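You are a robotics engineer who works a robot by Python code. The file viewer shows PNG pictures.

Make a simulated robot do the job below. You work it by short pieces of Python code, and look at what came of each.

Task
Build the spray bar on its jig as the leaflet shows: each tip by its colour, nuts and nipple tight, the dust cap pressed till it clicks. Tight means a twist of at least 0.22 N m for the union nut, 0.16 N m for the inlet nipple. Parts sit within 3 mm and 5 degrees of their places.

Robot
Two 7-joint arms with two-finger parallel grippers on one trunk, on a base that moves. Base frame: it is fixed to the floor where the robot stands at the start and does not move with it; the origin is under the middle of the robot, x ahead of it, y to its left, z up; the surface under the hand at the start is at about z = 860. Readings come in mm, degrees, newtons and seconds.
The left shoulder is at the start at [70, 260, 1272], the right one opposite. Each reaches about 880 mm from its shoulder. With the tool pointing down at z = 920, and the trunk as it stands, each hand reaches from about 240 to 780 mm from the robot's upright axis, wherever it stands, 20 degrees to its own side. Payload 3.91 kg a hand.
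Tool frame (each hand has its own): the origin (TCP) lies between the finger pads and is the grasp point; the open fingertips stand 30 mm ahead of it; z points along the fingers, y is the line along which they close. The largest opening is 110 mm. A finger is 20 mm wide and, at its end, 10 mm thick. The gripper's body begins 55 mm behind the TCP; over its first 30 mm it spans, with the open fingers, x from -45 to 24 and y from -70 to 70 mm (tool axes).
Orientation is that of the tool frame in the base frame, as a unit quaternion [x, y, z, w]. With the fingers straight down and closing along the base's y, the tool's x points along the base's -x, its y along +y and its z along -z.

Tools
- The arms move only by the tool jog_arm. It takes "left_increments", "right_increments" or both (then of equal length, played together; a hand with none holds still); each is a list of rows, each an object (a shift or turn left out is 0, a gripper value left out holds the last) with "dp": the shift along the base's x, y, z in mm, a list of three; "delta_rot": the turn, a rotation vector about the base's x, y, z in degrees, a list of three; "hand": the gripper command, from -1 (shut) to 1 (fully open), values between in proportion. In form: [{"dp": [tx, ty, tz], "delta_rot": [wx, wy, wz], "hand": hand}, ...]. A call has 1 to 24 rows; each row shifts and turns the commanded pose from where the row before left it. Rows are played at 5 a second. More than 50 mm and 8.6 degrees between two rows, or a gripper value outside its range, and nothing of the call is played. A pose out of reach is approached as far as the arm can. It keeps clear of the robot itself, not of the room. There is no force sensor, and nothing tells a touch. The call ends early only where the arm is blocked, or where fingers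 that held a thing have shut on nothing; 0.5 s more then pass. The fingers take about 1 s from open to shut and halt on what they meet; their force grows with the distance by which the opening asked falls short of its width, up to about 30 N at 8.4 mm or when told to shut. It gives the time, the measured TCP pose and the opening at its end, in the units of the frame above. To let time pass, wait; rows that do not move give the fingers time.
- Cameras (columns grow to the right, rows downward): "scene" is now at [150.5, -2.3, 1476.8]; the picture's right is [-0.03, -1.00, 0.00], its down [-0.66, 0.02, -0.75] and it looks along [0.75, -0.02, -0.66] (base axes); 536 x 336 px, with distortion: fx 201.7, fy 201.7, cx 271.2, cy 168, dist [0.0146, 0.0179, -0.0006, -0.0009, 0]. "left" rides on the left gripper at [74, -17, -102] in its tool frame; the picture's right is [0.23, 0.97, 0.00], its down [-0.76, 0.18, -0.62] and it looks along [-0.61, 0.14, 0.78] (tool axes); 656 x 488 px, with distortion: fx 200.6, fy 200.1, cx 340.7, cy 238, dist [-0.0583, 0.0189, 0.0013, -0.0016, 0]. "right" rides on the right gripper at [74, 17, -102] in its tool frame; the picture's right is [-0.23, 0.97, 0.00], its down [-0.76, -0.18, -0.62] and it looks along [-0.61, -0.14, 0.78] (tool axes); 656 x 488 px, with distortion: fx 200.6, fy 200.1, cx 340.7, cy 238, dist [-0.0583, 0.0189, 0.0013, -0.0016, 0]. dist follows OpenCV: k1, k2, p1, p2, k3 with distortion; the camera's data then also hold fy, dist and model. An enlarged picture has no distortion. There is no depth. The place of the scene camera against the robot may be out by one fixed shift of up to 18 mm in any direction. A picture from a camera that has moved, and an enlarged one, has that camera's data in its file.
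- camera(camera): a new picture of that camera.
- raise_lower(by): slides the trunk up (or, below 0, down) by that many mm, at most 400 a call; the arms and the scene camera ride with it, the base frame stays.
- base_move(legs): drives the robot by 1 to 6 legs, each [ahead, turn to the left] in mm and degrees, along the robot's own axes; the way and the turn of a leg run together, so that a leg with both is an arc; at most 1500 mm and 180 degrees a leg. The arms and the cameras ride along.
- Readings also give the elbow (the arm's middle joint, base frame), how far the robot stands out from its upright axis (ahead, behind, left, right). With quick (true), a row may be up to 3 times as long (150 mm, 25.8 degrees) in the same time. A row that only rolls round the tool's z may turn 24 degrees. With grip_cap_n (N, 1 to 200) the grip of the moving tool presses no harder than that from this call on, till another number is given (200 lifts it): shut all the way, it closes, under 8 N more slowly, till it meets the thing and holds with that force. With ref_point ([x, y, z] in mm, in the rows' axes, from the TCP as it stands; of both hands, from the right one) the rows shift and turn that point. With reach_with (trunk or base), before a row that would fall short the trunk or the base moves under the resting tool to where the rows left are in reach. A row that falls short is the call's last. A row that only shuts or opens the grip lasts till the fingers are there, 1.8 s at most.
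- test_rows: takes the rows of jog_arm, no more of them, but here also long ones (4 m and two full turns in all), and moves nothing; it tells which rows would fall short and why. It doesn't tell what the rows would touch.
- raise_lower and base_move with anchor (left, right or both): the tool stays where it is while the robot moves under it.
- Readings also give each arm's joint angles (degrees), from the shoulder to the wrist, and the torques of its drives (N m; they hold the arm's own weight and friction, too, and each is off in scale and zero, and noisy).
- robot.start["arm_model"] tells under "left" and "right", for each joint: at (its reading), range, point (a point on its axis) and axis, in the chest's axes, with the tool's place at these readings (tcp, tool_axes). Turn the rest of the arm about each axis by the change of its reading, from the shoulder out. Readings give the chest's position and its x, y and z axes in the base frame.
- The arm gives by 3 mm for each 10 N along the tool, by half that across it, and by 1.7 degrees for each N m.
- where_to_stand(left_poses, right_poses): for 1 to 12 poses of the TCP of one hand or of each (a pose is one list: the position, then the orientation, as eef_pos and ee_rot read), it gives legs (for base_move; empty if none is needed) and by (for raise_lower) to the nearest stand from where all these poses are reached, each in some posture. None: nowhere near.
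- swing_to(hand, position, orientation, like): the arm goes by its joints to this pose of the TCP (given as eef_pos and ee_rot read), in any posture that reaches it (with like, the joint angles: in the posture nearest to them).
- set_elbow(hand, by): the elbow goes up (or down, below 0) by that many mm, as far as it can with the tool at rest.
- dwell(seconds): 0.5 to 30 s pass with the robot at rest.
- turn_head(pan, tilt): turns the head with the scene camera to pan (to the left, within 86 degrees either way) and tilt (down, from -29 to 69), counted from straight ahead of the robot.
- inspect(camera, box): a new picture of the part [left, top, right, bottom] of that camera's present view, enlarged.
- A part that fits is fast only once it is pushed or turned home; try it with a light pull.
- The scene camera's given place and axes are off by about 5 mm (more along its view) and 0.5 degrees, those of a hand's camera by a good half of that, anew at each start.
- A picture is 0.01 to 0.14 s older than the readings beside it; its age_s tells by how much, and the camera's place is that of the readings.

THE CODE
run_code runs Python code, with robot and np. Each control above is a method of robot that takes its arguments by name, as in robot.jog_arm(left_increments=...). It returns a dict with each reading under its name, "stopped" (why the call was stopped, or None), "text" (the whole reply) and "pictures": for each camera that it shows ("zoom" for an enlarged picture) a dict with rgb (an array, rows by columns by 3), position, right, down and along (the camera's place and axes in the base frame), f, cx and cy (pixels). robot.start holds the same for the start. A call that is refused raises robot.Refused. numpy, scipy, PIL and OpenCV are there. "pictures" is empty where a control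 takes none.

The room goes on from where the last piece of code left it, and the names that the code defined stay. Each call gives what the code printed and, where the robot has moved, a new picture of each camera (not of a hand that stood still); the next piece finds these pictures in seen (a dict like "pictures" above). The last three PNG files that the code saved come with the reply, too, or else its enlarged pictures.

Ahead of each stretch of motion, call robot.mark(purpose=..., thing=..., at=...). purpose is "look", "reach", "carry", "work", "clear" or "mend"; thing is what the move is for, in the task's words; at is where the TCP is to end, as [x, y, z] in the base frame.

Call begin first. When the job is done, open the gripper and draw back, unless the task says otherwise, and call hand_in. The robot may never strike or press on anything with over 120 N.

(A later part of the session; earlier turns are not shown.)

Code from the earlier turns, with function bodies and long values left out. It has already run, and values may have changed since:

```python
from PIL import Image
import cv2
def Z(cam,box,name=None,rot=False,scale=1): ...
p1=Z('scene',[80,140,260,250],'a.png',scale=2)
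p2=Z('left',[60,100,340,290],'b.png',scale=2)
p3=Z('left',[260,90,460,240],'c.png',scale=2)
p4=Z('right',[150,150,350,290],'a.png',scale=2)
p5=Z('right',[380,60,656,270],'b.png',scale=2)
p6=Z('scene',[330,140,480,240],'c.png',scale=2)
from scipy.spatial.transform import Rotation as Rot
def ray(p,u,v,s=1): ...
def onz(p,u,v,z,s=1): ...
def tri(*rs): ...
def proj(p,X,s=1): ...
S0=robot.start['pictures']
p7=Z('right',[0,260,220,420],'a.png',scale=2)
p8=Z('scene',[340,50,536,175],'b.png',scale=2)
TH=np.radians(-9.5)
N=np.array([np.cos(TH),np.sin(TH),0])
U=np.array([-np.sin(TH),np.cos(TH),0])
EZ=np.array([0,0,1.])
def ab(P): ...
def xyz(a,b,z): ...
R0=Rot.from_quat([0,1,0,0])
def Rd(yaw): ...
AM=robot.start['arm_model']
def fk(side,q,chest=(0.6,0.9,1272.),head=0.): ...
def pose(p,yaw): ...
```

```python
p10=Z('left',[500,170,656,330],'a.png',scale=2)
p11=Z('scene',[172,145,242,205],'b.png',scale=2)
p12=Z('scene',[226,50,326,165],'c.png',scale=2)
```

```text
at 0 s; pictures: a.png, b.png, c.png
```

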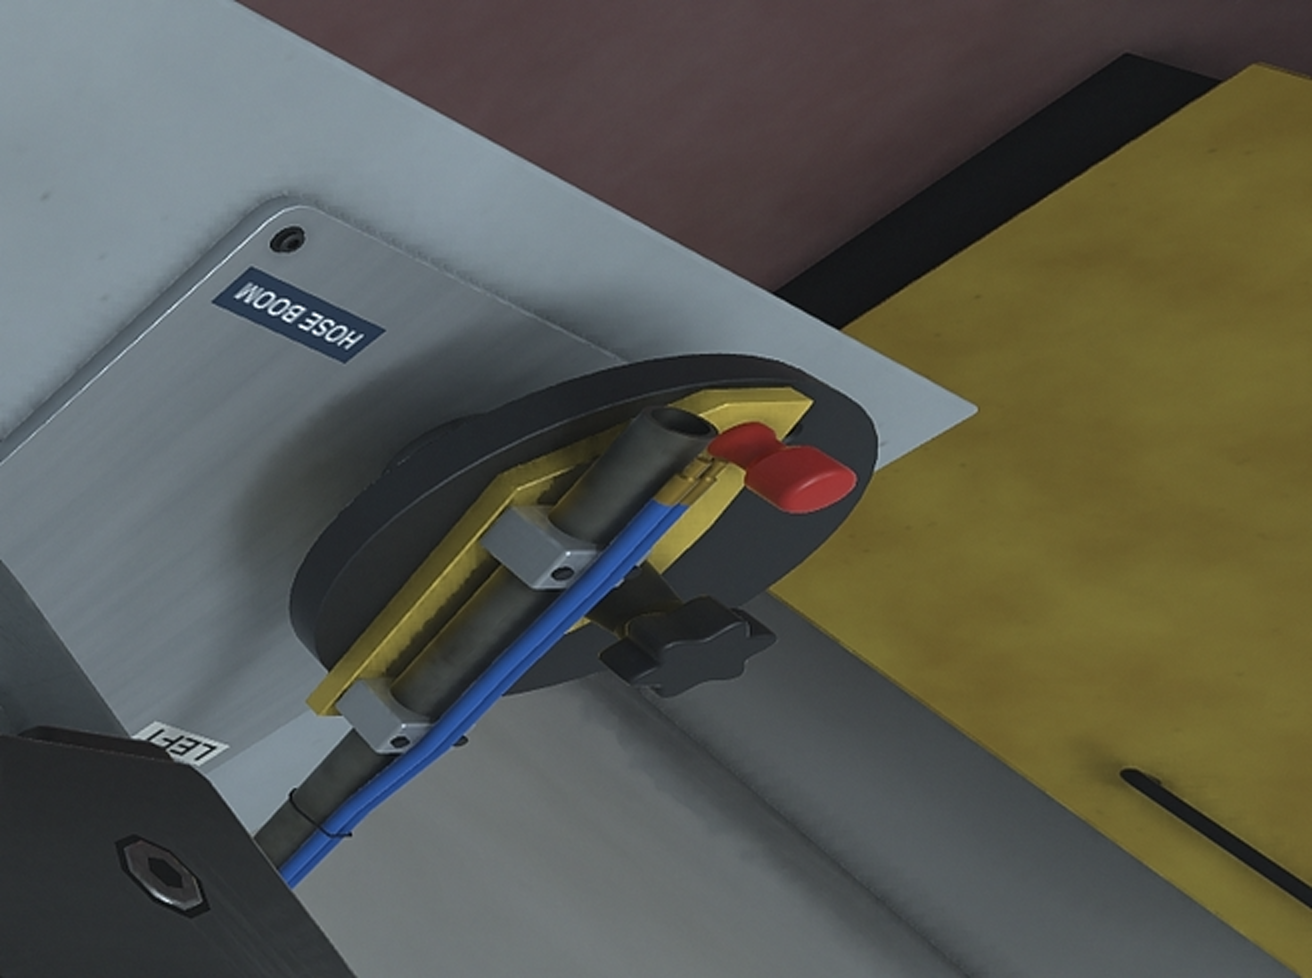

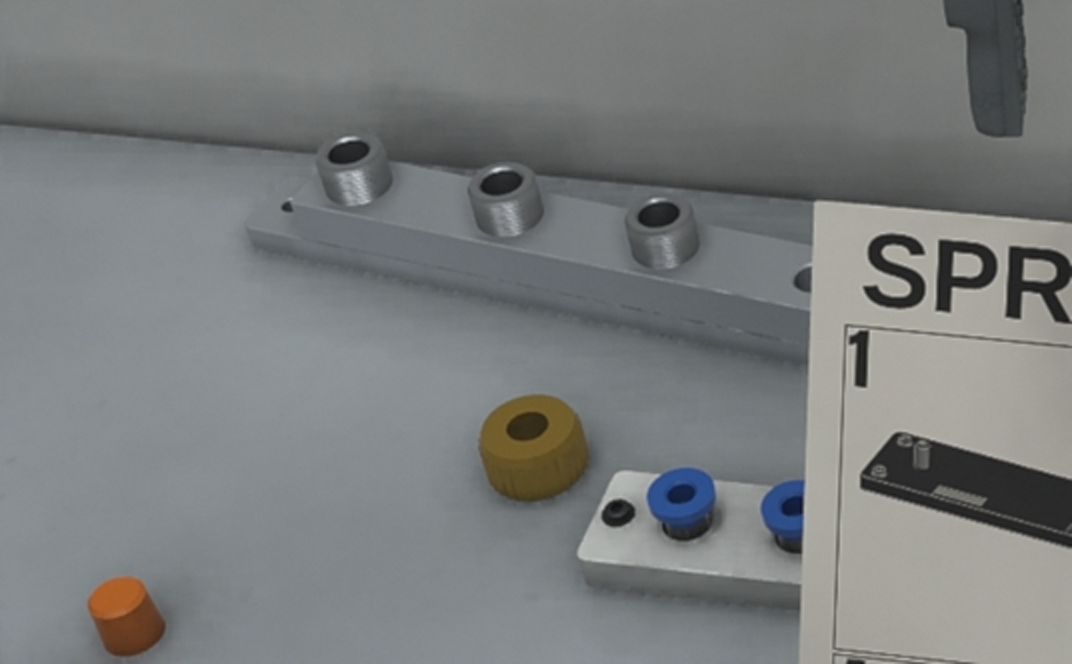

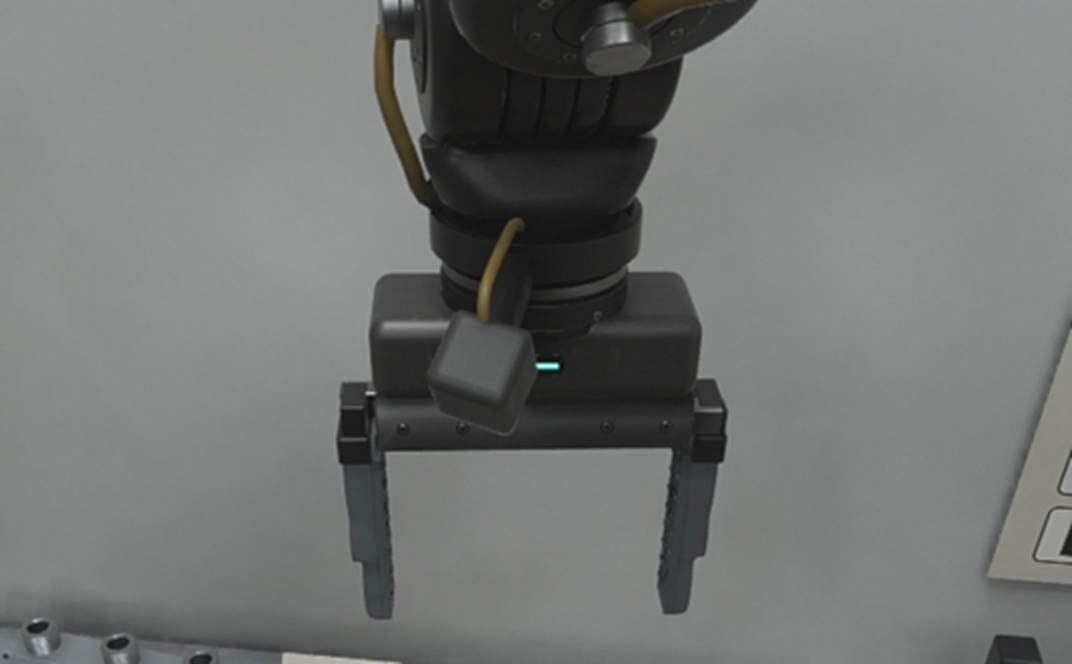

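```python
from scipy.optimize import least_squares
import time
def rm(a,t):
    K=np.array([[0,-a[2],a[1]],[a[2],0,-a[0]],[-a[1],a[0],0]]);return np.eye(3)+np.sin(t)*K+(1-np.cos(t))*K@K
ZP={}
for s in ('left','right'):
    t,R,P,A=fk(s,[0]*7,chest=(0,0,0)); ZP[s]=(t,R,P,A)
    print(s,R)
def fk(side,q,chest=(0,0,1272.),head=0.):
    t0,Rt,P,A=ZP[side];R=rm(EZ,np.radians(head));t=np.array(chest,float);pts=[];axs=[]
    for i in range(7):
        pts.append(R@P[i]+t);axs.append(R@A[i]);Ri=rm(A[i],np.radians(q[i]))
        t=t+R@(P[i]-Ri@P[i]);R=R@Ri
    return R@t0+t,R@Rt,np.array(pts),np.array(axs)
LIM=np.array(AM['left']['range'])
def ik(side,pos,Rm,q0,chest,head,iters=40,fix=None):
    q=np.array(q0,float)
    for it in range(iters):
        t,R,P,A=fk(side,q,chest,head)
        e=np.r_[pos-t,300*Rot.from_matrix(Rm@R.T).as_rotvec()]
        if np.linalg.norm(e)<0.3: return q,True
        J=np.vstack([np.cross(A,t-P).T,300*A.T])
        if fix is not None: J[:,fix]=0
        dq=np.degrees(J.T@np.linalg.solve(J@J.T+100*np.eye(6),e))
        m=np.abs(dq).max()
        if m>25: dq*=25/m
        q=q+dq; q[:6]=np.clip(q[:6],LIM[:6,0],LIM[:6,1])
    return q,False
LT1=np.array([559,93,1139.]);LT2=np.array([499,-306,1139.])
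EDGE=np.linspace(LT1,LT2,41)
def clear(P,t):
    pts=np.vstack([np.linspace(P[1],P[3],8),np.linspace(P[3],P[4],10),np.linspace(P[4],P[5],4)])
    return np.min(np.linalg.norm(pts[:,None]-EDGE[None],axis=2))
def best(side,pos,chest,head,yaw=0):
    out=[]
    q=[90,40,-80,80,-40,-20,100]
    for q3 in range(-20,-146,-15):
        q=np.array(q,float);q[2]=q3
        qq,ok=ik(side,np.array(pos,float),Rd(yaw).as_matrix(),q,chest,head,fix=2,iters=25)
        if ok:
            q=qq;t,R,P,A=fk(side,qq,chest,head)
            out.append((round(clear(P,t)),round(np.min(np.minimum(qq-LIM[:,0],LIM[:,1]-qq)[:6])),np.round(qq),np.round(P[3])))
    return out
TG=dict(bar=(825,240,905),yelB=(556,335,945),inlet=(590,540,935),str1=(680,185,925),green=(645,-66,925),nip=(640,-115,925),nut2=(657,-200,905),nut3=(568,-415,905))
t0=time.time()
for st in [(130,70,1272,-35),(130,70,1400,-35),(150,30,1350,-45)]:
    print('stand',st)
    for k,p in TG.items():
        o=best('left',p,st[:3],st[3])
        print('  ',k,[(c,m) for c,m,_,_ in o])
print(time.time()-t0)
```

```text
left [[-1. -0.  0.]
 [-0.  1.  0.]
 [-0.  0. -1.]]
right [[-1.  0.  0.]
 [ 0.  1.  0.]
 [-0.  0. -1.]]
stand (130, 70, 1272, -35)
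   bar [(259, 3), (262, 9), (264, 15), (265, 22), (265, 7)]
   yelB []
   inlet [(300, 27), (300, 28)]
   str1 [(154, 4), (154, 11), (154, 18), (154, 7)]
   green [(111, 1), (110, 13), (108, 22), (106, 7)]
   nip [(114, 1), (111, 14), (108, 22), (106, 7)]
   nut2 [(90, 3), (115, 13), (125, 22), (116, 7)]
   nut3 []
stand (130, 70, 1400, -35)
   bar [(274, 3), (285, 8), (292, 14), (298, 19), (302, 25), (299, 32), (295, 22), (292, 7)]
   yelB [(242, 15), (242, 15), (242, 15), (242, 15), (242, 15), (242, 15), (242, 15), (242, 15), (242, 7)]
   inlet [(375, 20), (375, 41), (375, 41), (375, 41), (375, 37), (375, 22)]
   str1 [(154, 7), (154, 14), (154, 20), (154, 27), (154, 22), (154, 7)]
   green [(111, 1), (111, 10), (111, 20), (111, 22), (109, 7)]
   nip [(114, 2), (114, 10), (114, 20), (112, 22), (109, 7)]
   nut2 [(20, 15), (50, 10), (74, 8), (93, 9), (109, 10), (123, 14), (130, 20), (127, 20), (119, 7)]
   nut3 []
stand (150, 30, 1350, -45)
   bar [(243, 11), (248, 17), (251, 21), (253, 24), (254, 27), (254, 29), (255, 32), (256, 22), (257, 7)]
   yelB [(242, 9), (242, 9), (242, 9), (242, 9), (242, 8)]
   inlet [(274, 13), (277, 34), (281, 37), (284, 22)]
   str1 [(154, 9), (154, 15), (154, 19), (154, 20), (154, 20), (154, 20), (154, 20), (154, 20), (154, 7)]
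   green [(111, 6), (111, 16), (111, 22), (111, 7)]
   nip [(114, 6), (114, 16), (114, 22), (114, 7)]
   nut2 [(144, 9), (145, 19), (143, 22), (138, 7)]
   nut3 [(19, 7), (68, 5)]
0.8372700214385986
at 0 s; pictures: none, as the robot has not moved
```

```python
res=[]
t0=time.time()
for x in (110,150,190):
  for y in (-40,10,60,110):
    if np.hypot(x-423,y+148)<335: continue
    for h in (-35,-45,-55,-70):
      for z in (1350,1410):
        sc={}
        for k in ('nut3','nut2','yelB','inlet','bar'):
            o=best('left',TG[k],(x,y,z),h)
            sc[k]=max([min((c-80)/2,m) for c,m,_,_ in o],default=-99)
        res.append((min(sc.values()),(x,y,z,h),sc))
res.sort(key=lambda r:-r[0])
for r in res[:25]: print(r)
print(time.time()-t0)
```

```text
(16, (150, 60, 1410, -70), {'nut3': 19.5, 'nut2': 30, 'yelB': 24, 'inlet': 16, 'bar': 53})
(15.0, (110, 60, 1410, -70), {'nut3': 15.0, 'nut2': 31, 'yelB': 28, 'inlet': 17, 'bar': 55})
(14.0, (190, 110, 1410, -70), {'nut3': 14.0, 'nut2': 27, 'yelB': 15, 'inlet': 16, 'bar': 45})
(11, (110, 10, 1410, -70), {'nut3': 23.5, 'nut2': 33, 'yelB': 28, 'inlet': 11, 'bar': 52})
(10.5, (110, 10, 1350, -55), {'nut3': 10.5, 'nut2': 22, 'yelB': 18, 'inlet': 25, 'bar': 48})
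(10, (110, 60, 1350, -70), {'nut3': 16.0, 'nut2': 24, 'yelB': 19, 'inlet': 10, 'bar': 46})
(8.0, (110, 10, 1410, -55), {'nut3': 8.0, 'nut2': 27, 'yelB': 26, 'inlet': 32, 'bar': 52})
(8, (150, 60, 1350, -70), {'nut3': 20.0, 'nut2': 22, 'yelB': 16, 'inlet': 8, 'bar': 45})
(8, (150, 110, 1350, -70), {'nut3': 11.0, 'nut2': 22, 'yelB': 8, 'inlet': 11, 'bar': 44})
(8.0, (150, 110, 1410, -70), {'nut3': 8.0, 'nut2': 28, 'yelB': 18, 'inlet': 19, 'bar': 52})
(6, (110, 10, 1350, -70), {'nut3': 22, 'nut2': 25, 'yelB': 20, 'inlet': 6, 'bar': 48})
(5, (190, 110, 1350, -70), {'nut3': 14.5, 'nut2': 22, 'yelB': 5, 'inlet': 9, 'bar': 37})
(4.0, (110, 110, 1350, -70), {'nut3': 4.0, 'nut2': 23, 'yelB': 12, 'inlet': 14, 'bar': 47})
(2.0, (110, 110, 1410, -70), {'nut3': 2.0, 'nut2': 29, 'yelB': 21, 'inlet': 22, 'bar': 55})
(0.5, (150, 60, 1350, -55), {'nut3': 0.5, 'nut2': 22, 'yelB': 8, 'inlet': 29, 'bar': 48})
(-5.5, (110, 60, 1350, -55), {'nut3': -5.5, 'nut2': 22, 'yelB': 12, 'inlet': 35, 'bar': 37})
(-10.0, (110, 10, 1350, -45), {'nut3': -10.0, 'nut2': 22, 'yelB': 15, 'inlet': 38, 'bar': 31})
(-13.5, (110, 60, 1410, -55), {'nut3': -13.5, 'nut2': 26, 'yelB': 20, 'inlet': 37, 'bar': 46})
(-17.0, (150, 60, 1410, -55), {'nut3': -17.0, 'nut2': 25, 'yelB': 16, 'inlet': 36, 'bar': 49})
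(-25.5, (110, 10, 1410, -45), {'nut3': -25.5, 'nut2': 24, 'yelB': 23, 'inlet': 45, 'bar': 37})
(-99, (110, 10, 1350, -35), {'nut3': -99, 'nut2': 22, 'yelB': 15, 'inlet': 41, 'bar': 27})
(-99, (110, 10, 1410, -35), {'nut3': -99, 'nut2': 22, 'yelB': 23, 'inlet': 50, 'bar': 34})
(-99, (110, 60, 1350, -35), {'nut3': -99, 'nut2': 22, 'yelB': 11, 'inlet': 39, 'bar': 25})
(-99, (110, 60, 1410, -35), {'nut3': -99, 'nut2': 21.0, 'yelB': 20, 'inlet': 46, 'bar': 32})
(-99, (110, 60, 1350, -45), {'nut3': -99, 'nut2': 22, 'yelB': 10, 'inlet': 42, 'bar': 29})
7.9079694747924805
at 0 s; pictures: none, as the robot has not moved
```

```python
VIEWS=[]   # one per rest pose
LAST=robot.start
def newview(r,name):
    global LAST
    LAST=r
    p=robot.camera(camera='left')['pictures']['left']
    VIEWS.append(dict(name=name,pos=np.array(r['left_eef_pos'],float),quat=np.array(r['left_ee_rot'],float),q=np.array(r['left_joint angles'],float),chest=np.array(r['chest position'],float),caxes=np.array(r['chest axes']),full=p,z={},open=r['left_opening']))
    return len(VIEWS)-1
def look(X,half=55,cam='left',full=None):
    p=full or VIEWS[-1]['full']
    H,W=p['rgb'].shape[:2]
    u,v=proj(p,X)[0]
    hh=half*H/W
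    u=np.clip(u,half,W-half);v=np.clip(v,hh,H-hh)
    return robot.inspect(camera=cam,box=[float(u-half),float(v-hh),float(u+half),float(v+hh)])['pictures']['zoom']
def sheet(items,name,cols=4,size=100,sc=4):
    # items: (label,pic,(u,v)); crops with pixel ticks of the source picture
    tiles=[]
    for lab,p,(u,v) in items:
        u0=int(round(u))-size//2;v0=int(round(v))-size//2
        M=np.array([[sc,0,(-u0+0.5)*sc-0.5],[0,sc,(-v0+0.5)*sc-0.5]],float)
        t=cv2.warpAffine(p['rgb'],M,(size*sc,size*sc),flags=cv2.INTER_CUBIC)
        t=(255*(t/255.)**0.75).astype(np.uint8)
        c=(int(round((u-u0+0.5)*sc-0.5)),int(round((v-v0+0.5)*sc-0.5)))
        cv2.drawMarker(t,c,(255,0,255),cv2.MARKER_CROSS,9,1)
        cv2.putText(t,lab,(4,16),0,0.5,(255,255,0),1)
        t[-1]=0;t[:,-1]=0
        tiles.append(t)
    while len(tiles)%cols: tiles.append(np.zeros_like(tiles[0]))
    Image.fromarray(np.vstack([np.hstack(tiles[i:i+cols]) for i in range(0,len(tiles),cols)])).save(name)
newview(robot.start,'start')
PT=dict(sFR=onz(p3,189,229,884,2),sBR=onz(p3,148,412,884,2),sFL=onz(p3,1103,641,884,2),sBL=onz(p3,1009,768,884,2),
 pinS=onz(p3,237,372,901,2),pinB=onz(p3,1014,703,901,2),cap=onz(p3,458,708,888,2),nut1=onz(p3,104,818,888,2),
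 nip=onz(p2,88,253,915,2),green=onz(p2,230,292,905,2),yel=onz(p2,350,332,905,2),white=onz(p2,462,370,905,2),red=onz(p2,570,405,905,2),
 st3=onz(p2,681,433,898,2),st2=onz(p2,777,464,898,2),hS=onz(p2,1207,799,878,2),B1=onz(p2,921,731,908,2),B2=onz(p2,1037,776,908,2),boom=onz(p10,288,240,880,2))
def grab(names,half=55):
    V=VIEWS[-1]
    for n in names: V['z'][n]=look(PT[n],half)
grab(PT.keys())
V=VIEWS[0]
sheet([(n,V['z'][n],proj(V['z'][n],PT[n])[0]) for n in PT],'a.png',cols=5,size=100,sc=3)
print({n:round(V['z'][n]['f']) for n in PT})
for n in PT: print(n,PT[n],ab(PT[n]))
print(robot.start['left_joint angles'],robot.start['left_ee_rot'],V['full']['position'],V['z']['cap']['position'])
```

```text
{'sFR': 1113, 'sBR': 1131, 'sFL': 1134, 'sBL': 1150, 'pinS': 1131, 'pinB': 1147, 'cap': 1176, 'nut1': 1166, 'nip': 1128, 'green': 1138, 'yel': 1132, 'white': 1122, 'red': 1118, 'st3': 1122, 'st2': 1133, 'hS': 1183, 'B1': 1161, 'B2': 1173, 'boom': 1098}
sFR [517.75 272.73 884.  ] [465.63 354.44 884.  ]
sBR [571.99 263.23 884.  ] [520.7  354.03 884.  ]
sFL [572.76 598.51 884.  ] [466.12 684.83 884.  ]
sBL [627.73 589.7  884.  ] [521.79 685.22 884.  ]
pinS [548.94 292.45 901.  ] [493.14 379.04 901.  ]
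pinB [595.59 569.83 901.  ] [493.38 660.32 901.  ]
cap [649.05 379.22 888.  ] [577.56 481.14 888.  ]
nut1 [726.86 253.88 888.  ] [674.99 370.37 888.  ]
nip [632.77 -95.16 915.  ] [639.8   10.58 915.  ]
green [641.73 -58.27 905.  ] [642.55  48.44 905.  ]
yel [648.47 -16.55 905.  ] [642.31  90.7  905.  ]
white [655.41  24.35 905.  ] [642.4  132.19 905.  ]
red [661.64  66.04 905.  ] [641.66 174.34 905.  ]
st3 [668.26 107.55 898.  ] [641.35 216.37 898.  ]
st2 [674.28 148.92 898.  ] [640.46 258.16 898.  ]
hS [869.68 383.86 878.  ] [794.39 522.13 878.  ]
B1 [822.24 213.19 908.  ] [775.78 345.98 908.  ]
B2 [843.26 279.64 908.  ] [785.54 414.98 908.  ]
boom [574.6  836.74 880.  ] [428.62 920.1  880.  ]
[133.5, 41.8, -123.9, 98.0, -83.6, 30.3, 138.4] [-0.001, 1.0, 0.0, 0.001] [ 437.5  355.6 1303.8] [ 437.5  355.6 1303.8]
at 0 s; pictures: a.png
```

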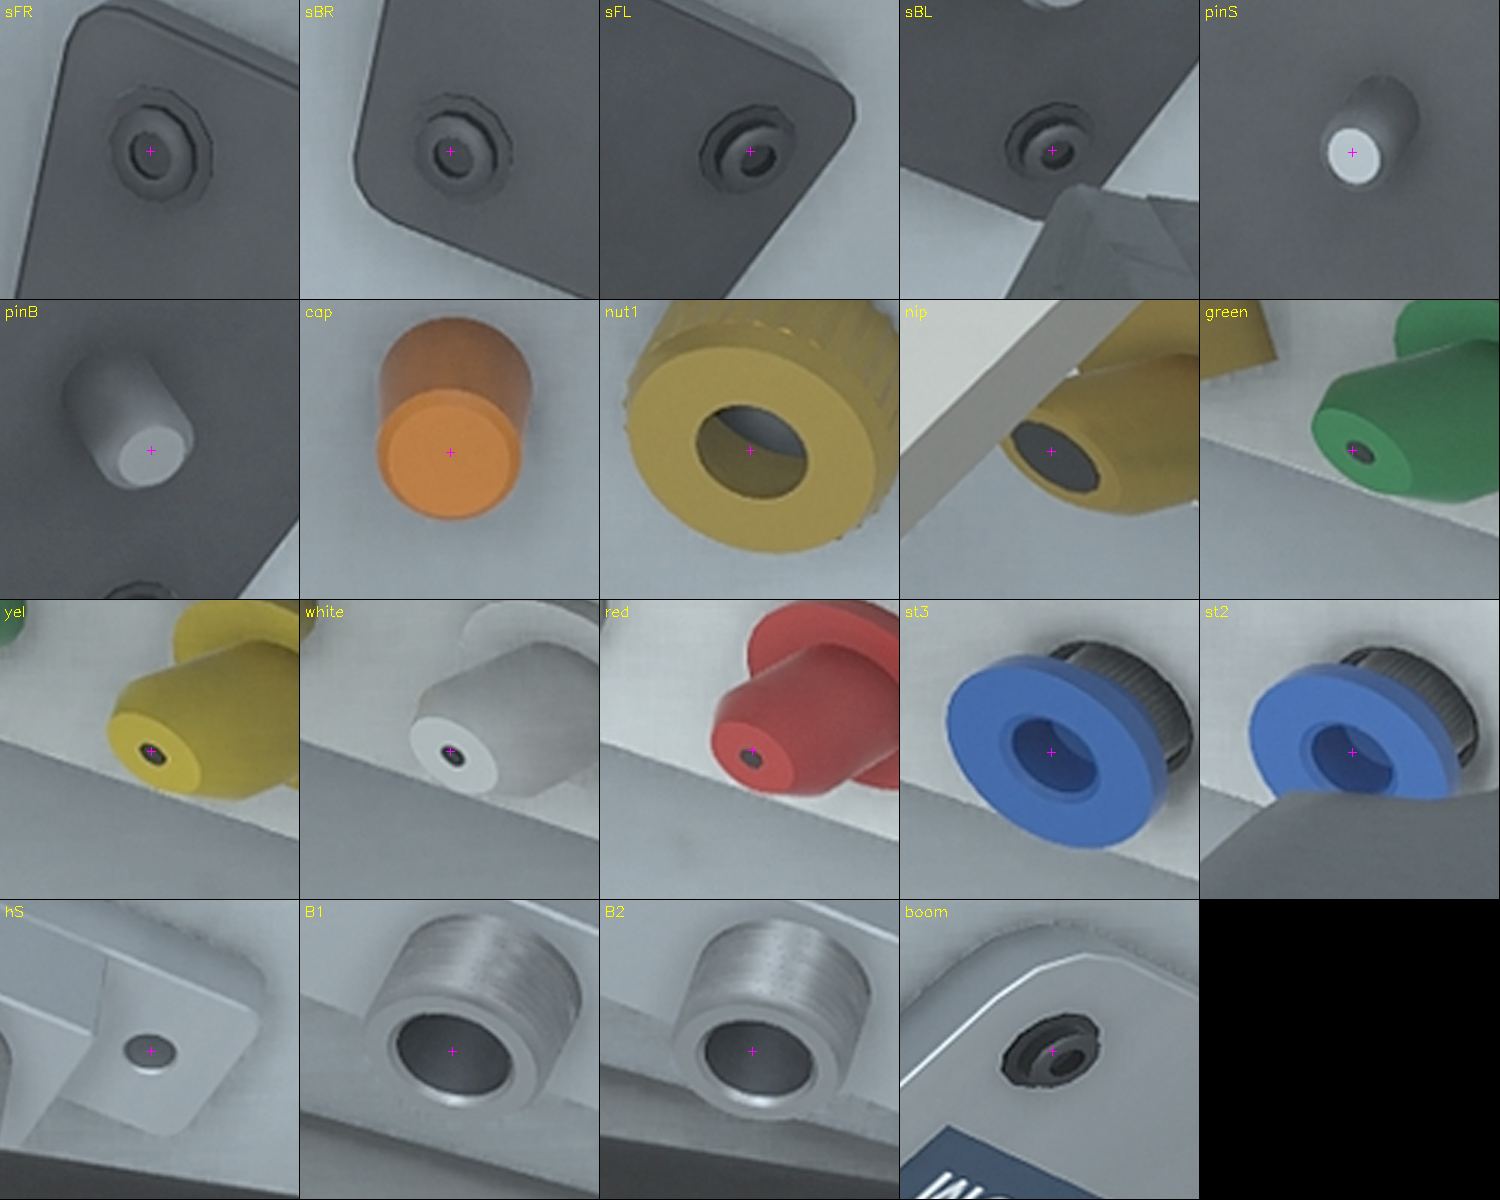

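```python
CMD=dict(p=np.array([511.6,372.9,1202.3]),R=R0,h=1.0)
def hv(mm): return float(np.clip(mm/55.-1,-1,1))
def plan(wps,v=40,w=8.0,blend=25,start=None,slow_end=None):
    # wps: list of (pos, Rot or yaw or None, opening or None). Smooth rows through the waypoints.
    C=start or CMD
    P=[C['p']];Rs=[C['R']];Hs=[C['h']]
    for wp in wps:
        p,r,o=(list(wp)+[None,None])[:3]
        P.append(np.array(p,float));Rs.append(Rs[-1] if r is None else (r if isinstance(r,Rot) else Rd(r)));Hs.append(Hs[-1] if o is None else hv(o))
    # dense samples in "time"
    dP=[P[0]];dR=[Rs[0]];dH=[Hs[0]]
    for i in range(1,len(P)):
        rv=(Rs[i]*Rs[i-1].inv()).as_rotvec()
        T=max(np.linalg.norm(P[i]-P[i-1])/v,np.degrees(np.linalg.norm(rv))/w,0.05)
        n=max(1,int(np.ceil(T*20)))
        for k in range(1,n+1):
            s=k/n;dP.append(P[i-1]+s*(P[i]-P[i-1]));dR.append(Rot.from_rotvec(rv*s)*Rs[i-1]);dH.append(Hs[i-1]+s*(Hs[i]-Hs[i-1]))
    dP=np.array(dP);M=len(dP)-1
    k=int(blend/v*20)
    if k>0 and len(wps)>1:
        Q=dP.copy()
        for i in range(M+1):
            kk=min(k,i,M-i);Q[i]=dP[i-kk:i+kk+1].mean(0)
        dP=Q
    T=M/20
    n=1
    while True:
        wt=np.array([min(1,(i+1)/2.5,(n-i)/3.) for i in range(n)])
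        if wt.sum()>=T: break
        n+=1
    idx=np.round(np.cumsum(wt)/wt.sum()*M).astype(int)
    rows=[];j=0;hl=C['h']
    for i in idx:
        row=dict(dp=[float(x) for x in dP[i]-dP[j]],delta_rot=[float(x) for x in (dR[i]*dR[j].inv()).as_rotvec(degrees=True)])
        if abs(dH[i]-hl)>1e-6: row['hand']=float(np.clip(dH[i],-1,1));hl=dH[i]
        rows.append(row);j=i
    return rows,dict(p=P[-1],R=Rs[-1],h=Hs[-1])
def rep(r):
    p=np.array(r['left_eef_pos']);e=(Rot.from_quat(r['left_ee_rot'])*CMD['R'].inv()).as_rotvec(degrees=True)
    print('t',r['t'],'stop',r['stopped'],'pos',p,'err',p-CMD['p'],'rerr',e,'open',r['left_opening'])
    print('   q',r['left_joint angles'],'tq',r['left_joint torques'],'elb',r['left_elbow'],'chest',r['chest position'])
def play(rows,quiet=False,**kw):
    global LAST
    for i in range(0,len(rows),24):
        ch=rows[i:i+24]
        r=robot.jog_arm(left_increments=ch,**kw);LAST=r
        for row in ch:
            CMD['p']=CMD['p']+np.array(row.get('dp',[0,0,0]));CMD['R']=Rot.from_rotvec(row.get('delta_rot',[0,0,0]),degrees=True)*CMD['R'];CMD['h']=row.get('hand',CMD['h'])
        if r['stopped']:
            print(r['text']);raise RuntimeError('stopped')
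    if not quiet: rep(r)
    return r
def go(wps,v=40,w=8.0,blend=25,test=False,**kw):
    rows,_=plan(wps,v,w,blend)
    if test:
        print(len(rows),robot.test_rows(left_increments=rows[:24])['text']);return
    return play(rows,**kw)
go([((640,340,1130),-108,90)],test=True)
robot.mark(purpose='reach',thing='spray bar',at=[815,200,910])
r=go([((640,340,1130),-108,90)])
print(r['text']);print(r['pictures'].keys())
newview(r,'v1');print(VIEWS[-1]['full']['position'])
```

```text
16 every row is in reach
t 4.0 stop None pos [ 640.5  341.3 1129.6] err [ 0.5  1.3 -0.4] rerr [-0.35 -0.11  0.02] open 89.9
   q [118.6, 22.7, -135.3, 65.6, -70.2, 37.5, 20.9] tq [32.87, -0.75, 4.67, -4.37, 0.07, -0.12, 0.04] elb [397.7, 384.2, 1425.0] chest [0.7, 0.7, 1272.0]
t: 4.0
left_eef_pos: [640.5, 341.3, 1129.6]
left_ee_rot: [0.809, 0.588, -0.001, 0.003]
left_opening: 89.9
left_joint angles: [118.6, 22.7, -135.3, 65.6, -70.2, 37.5, 20.9]
left_joint torques: [32.87, -0.75, 4.67, -4.37, 0.07, -0.12, 0.04]
left_elbow: [397.7, 384.2, 1425.0]
right_eef_pos: [526.7, -14.0, 1215.4]
right_ee_rot: [0.0, 1.0, 0.0, 0.0]
right_opening: 110.0
right_joint angles: [139.3, -7.2, -134.4, 86.6, -39.9, 51.5, -172.4]
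right_joint torques: [18.28, 6.95, 3.33, -4.93, -0.02, 0.14, 0.01]
right_elbow: [331.0, -191.4, 1541.8]
left joints allow a turn about the tool's z of: [200.0, -160.0]
trunk travel left (down, up): [-782.0, 158.0]
robot x, y, heading: [2.5, -0.4, 0.2]
stands out: [700.0, 284.0, 469.0, 324.0]
chest position: [0.7, 0.7, 1272.0]
chest axes: [[1.0, 0.0, -0.0002], [0.0, 1.0, 0.0], [0.0002, 0.0, 1.0]]
head pan, tilt: [-1.4, 41.4]
dict_keys([])
[ 645.8  417.8 1231.9]
at 4 s; pictures: scene, left
```

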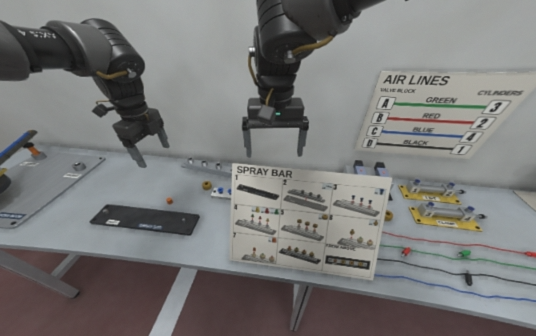

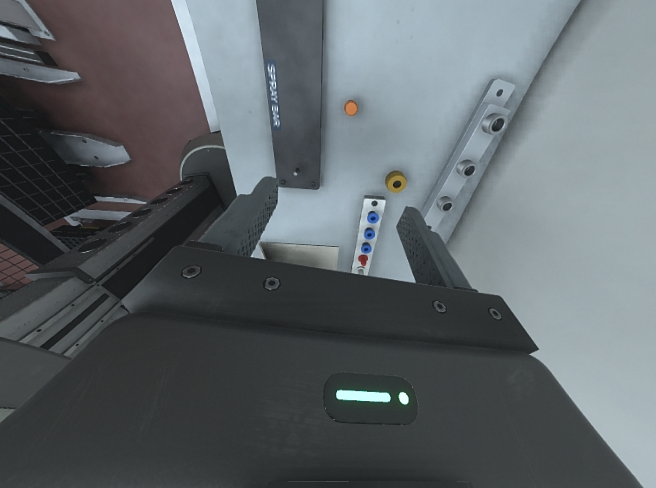

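```python
from scipy import ndimage as ndi
def samp(p,X):
    uv=proj(p,X.reshape(-1,3));im=p.setdefault('_f',cv2.GaussianBlur(np.sqrt(p['rgb'].astype(np.float32)/255),(0,0),0.7))
    return np.stack([ndi.map_coordinates(im[...,c],[uv[:,1],uv[:,0]],order=1,mode='nearest') for c in range(3)],-1).reshape(X.shape[:-1]+(3,))
def circ(X,R,n=72,arc=None):
    t=np.linspace(0,2*np.pi,n,endpoint=False) if arc is None else np.radians(np.concatenate([np.linspace(a,b,max(4,int(n*(b-a)/360))) for a,b in arc]))
    D=np.stack([np.cos(t),np.sin(t),0*t],1);return np.array(X,float)+R*D,D
def fitc(p,X,R,search=3.0,arc=None,fixR=False,band=None,rtol=0.08):
    X=np.array(X,float);px=((X-p['position'])@p['along'])/p['f']
    _,D=circ(X,R,72,arc);e=1.0*px
    if search>0:
        st=max(px*0.8,search/22);g=np.arange(-search,search+1e-6,st);G=np.stack(np.meshgrid(g,g),-1).reshape(-1,2);G=np.c_[G,0*G[:,0]]
        ee=max(e,st);bs=-1
        for Rr in ([R] if fixR else R*np.array([1-rtol,1-rtol/2,1,1+rtol/2,1+rtol])):
            d=samp(p,X+G[:,None]+(Rr+ee)*D[None,::2])-samp(p,X+G[:,None]+(Rr-ee)*D[None,::2])
            s=np.sqrt(np.linalg.norm(d,axis=-1)).mean(1)
            if s.max()>bs: bs=s.max();b=(X+G[s.argmax()],Rr)
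        X,R=b
    for it in range(3):
        bd=(band or 2.5*px)*(1 if it==0 else 0.7);o=np.linspace(-bd,bd,21)
        Q=X+(R+o)[None,:,None]*D[:,None]
        g=np.linalg.norm(samp(p,Q+0.7*e*D[:,None])-samp(p,Q-0.7*e*D[:,None]),axis=-1)
        k=g.argmax(1);E=Q[np.arange(len(D)),k];w=np.sqrt(np.minimum(g.max(1)/np.median(g.max(1)),1))*((k>0)&(k<20))
        f=lambda x:w*(np.hypot(E[:,0]-x[0],E[:,1]-x[1])-(R if fixR else x[2]))
        s=least_squares(f,[X[0],X[1],R],loss='cauchy',f_scale=0.5*px)
        X=np.array([s.x[0],s.x[1],X[2]]);R=R if fixR else s.x[2]
    return dict(X=X,R=R,E=E[w>0],rms=float(np.sqrt(np.mean(s.fun**2))),p=p)
def show(fits,name,cols=5,T=300,k=1.9):
    tiles=[]
    for lab,F in fits.items():
        p=F['p'];C=proj(p,circ(F['X'],F['R'],36)[0]);u,v=proj(p,F['X'])[0]
        size=max(50,k*np.ptp(C,axis=0).max());sc=T/size
        M=np.array([[sc,0,T/2-u*sc],[0,sc,T/2-v*sc]])
        t=cv2.warpAffine(p['rgb'],M,(T,T),flags=cv2.INTER_CUBIC);t=(255*(t/255.)**0.75).astype(np.uint8)
        for c in C: cv2.circle(t,tuple(int(round(x*16)) for x in M@np.r_[c,1]),12,(255,0,255),-1,cv2.LINE_AA,4)
        cv2.putText(t,'%s R%.2f e%.2f'%(lab,F['R'],F['rms']),(4,16),0,0.5,(255,255,0),1);t[-1]=0;t[:,-1]=0;tiles.append(t)
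    cols=min(cols,len(tiles))
    while len(tiles)%cols: tiles.append(np.zeros_like(tiles[0]))
    Image.fromarray(np.vstack([np.hstack(tiles[i:i+cols]) for i in range(0,len(tiles),cols)])).save(name)
RAD=dict(sFR=2.1,sBR=2.1,sFL=2.1,sBL=2.1,pinS=2.7,pinB=3.7,cap=7.2,nut1=7,nip=4.2,green=4.6,yel=4.6,white=4.6,red=4.6,st3=11.5,st2=11.5,hS=4.3,B1=8.8,B2=8.8,boom=2.1)
V=VIEWS[0];V['F']={n:fitc(V['z'][n],PT[n],RAD[n],search=2,rtol=0.12) for n in RAD if n!='boom'}
show(V['F'],'a.png',cols=6,T=250)
PT['st1']=2*PT['st2']-PT['st3'];PT['B3']=2*PT['B2']-PT['B1'];RAD['st1']=11.5;RAD['B3']=8.8
names=['sFR','sBR','pinS','cap','nut1','red','st1','st2','st3','hS','B1','B2','B3']
grab(names,half=50)
V=VIEWS[1]
sheet([(n,V['z'][n],proj(V['z'][n],PT[n])[0]) for n in names],'b.png',cols=5,size=150,sc=2)
q1=Z('left',[230,60,550,300],'c.png',scale=2)
```

```text
at 4 s; pictures: a.png, b.png, c.png
```

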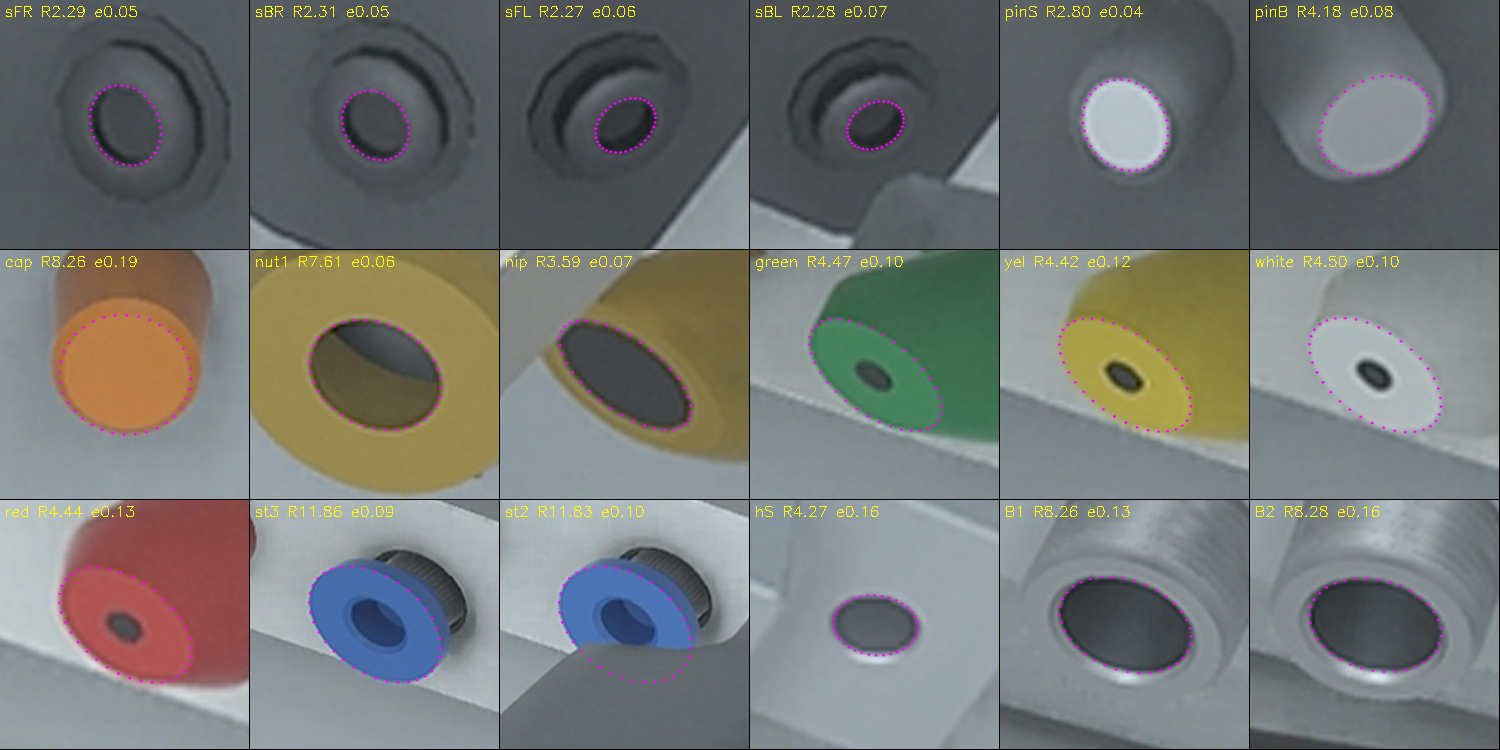

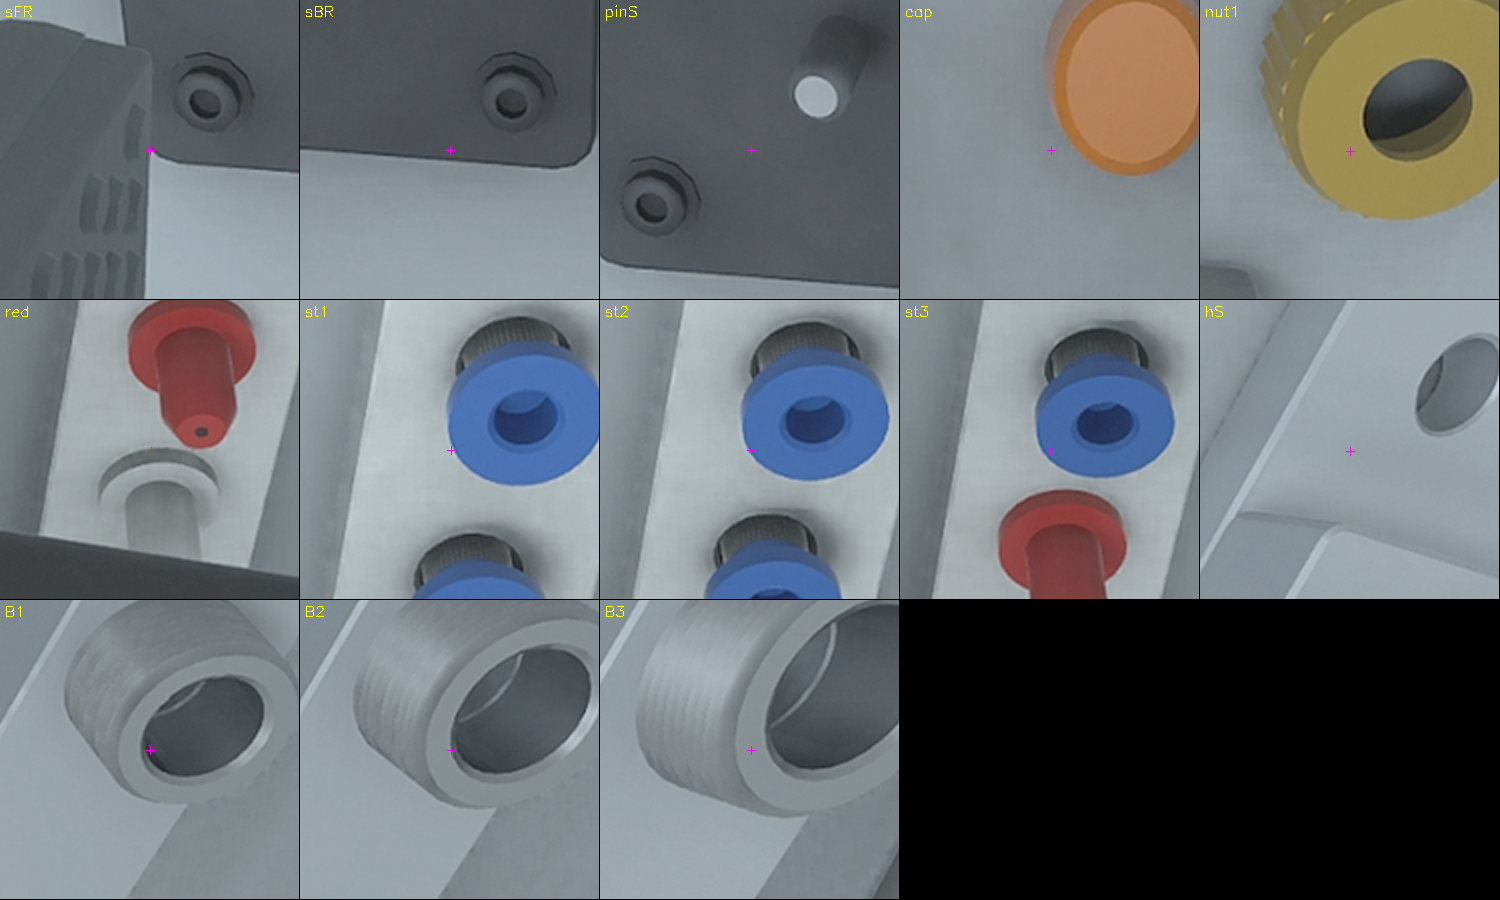

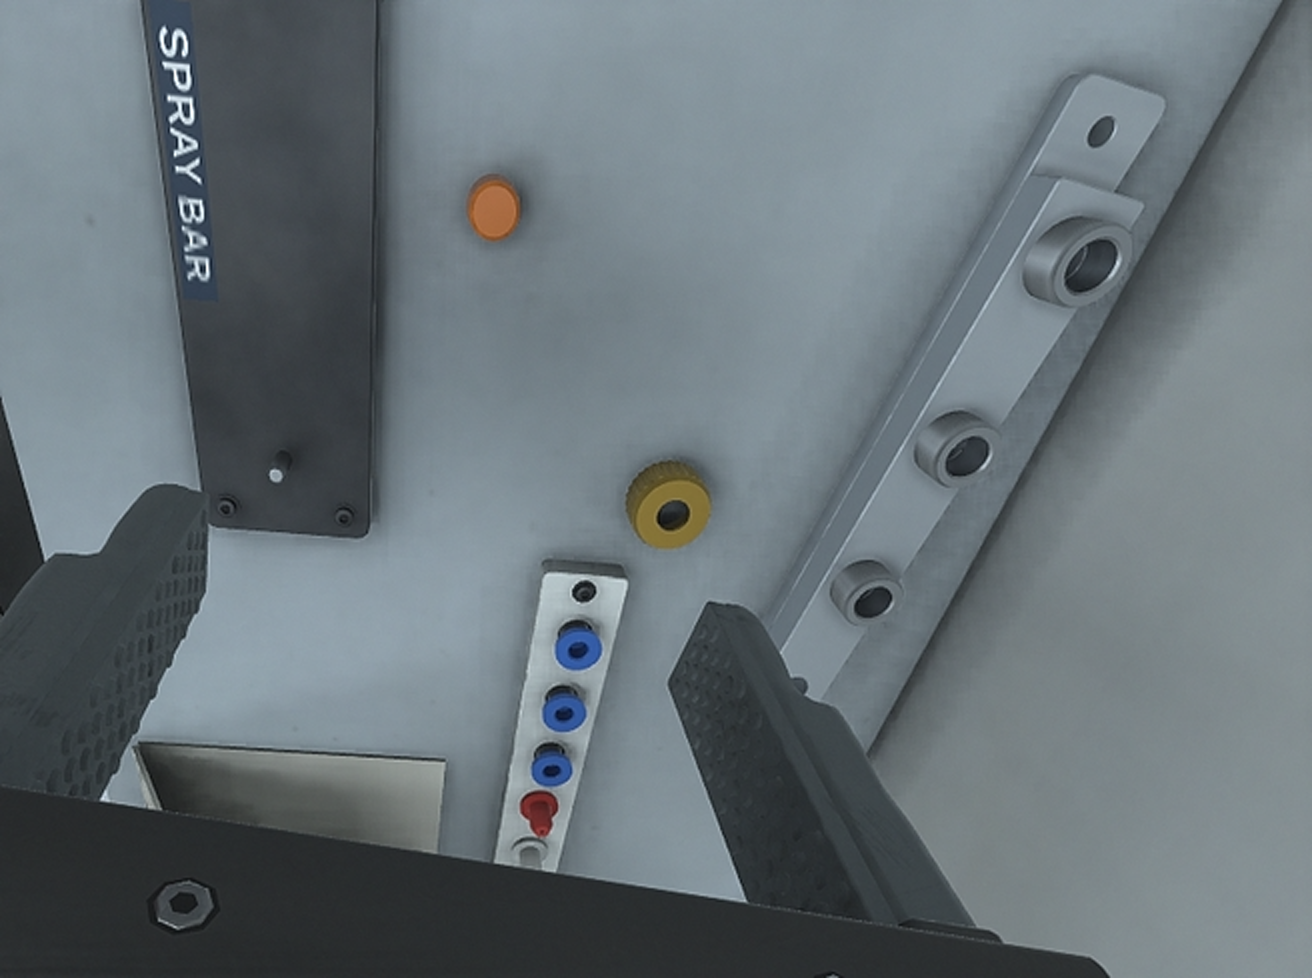

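```python
V=VIEWS[1]
offs=dict(sFR=(205,102),sBR=(211,102),pinS=(216,96),cap=(236,85),nut1=(217,109),red=(201,131),st1=(226,120),st2=(215,121),st3=(205,124),hS=(259,86),B1=(203,126),B2=(222,110),B3=(245,85))
V['F']={}
for n,(a,b) in offs.items():
    p=V['z'][n];u,v=proj(p,PT[n])[0]
    X=onz(p,u+(a-150.5)/2,v+(b-150.5)/2,PT[n][2])
    V['F'][n]=fitc(p,X,RAD[n] if n!='cap' else 8.2,search=1.5,rtol=0.1)
show(V['F'],'a.png',cols=5,T=250)
def camR(p):
    M=np.stack([p['right'],p['down'],p['along']],1);u,s,vt=np.linalg.svd(M);return u@vt
for V in VIEWS:
    Rt=Rot.from_quat(V['quat']).as_matrix();print(Rt.T@(V['full']['position']-V['pos']));print((Rt.T@camR(V['full'])).T.round(4).tolist())
def fray(F): 
    o=F['p']['position'];d=F['X']-o;return o,d/np.linalg.norm(d)
for n in offs:
    if n in VIEWS[0]['F']: print(n,tri(fray(VIEWS[0]['F'][n]),fray(VIEWS[1]['F'][n])))
f1=Z('left',[215,160,315,235],'b.png',scale=2);f2=Z('left',[370,190,470,265],'c.png',scale=2)
```

```text
[  74.03  -17.25 -101.15]
[[0.2261, 0.9741, -0.0003], [-0.7624, 0.1768, -0.6225], [-0.6064, 0.141, 0.7826]]
[  73.87  -18.19 -102.75]
[[0.226, 0.9741, 0.0007], [-0.7631, 0.1775, -0.6215], [-0.6055, 0.1399, 0.7834]]
sFR (array([521.37, 270.1 , 864.86]), [1.17, 1.17])
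sBR (array([578.67, 260.09, 863.9 ]), [0.92, 0.92])
pinS (array([554.39, 290.6 , 880.93]), [1.14, 1.14])
cap (array([660.45, 381.71, 868.08]), [1.45, 1.45])
nut1 (array([741.67, 249.18, 866.78]), [0.39, 0.39])
red (array([671.96,  53.62, 888.82]), [0.29, 0.29])
st2 (array([687.05, 138.74, 879.31]), [0.01, 0.01])
st3 (array([679.59,  96.06, 879.95]), [0.1, 0.1])
hS (array([899.67, 386.23, 848.22]), [0.71, 0.71])
B1 (array([837.02, 208.03, 893.85]), [0.34, 0.34])
B2 (array([861.38, 277.47, 891.64]), [0.02, 0.02])
at 4 s; pictures: a.png, b.png, c.png
```

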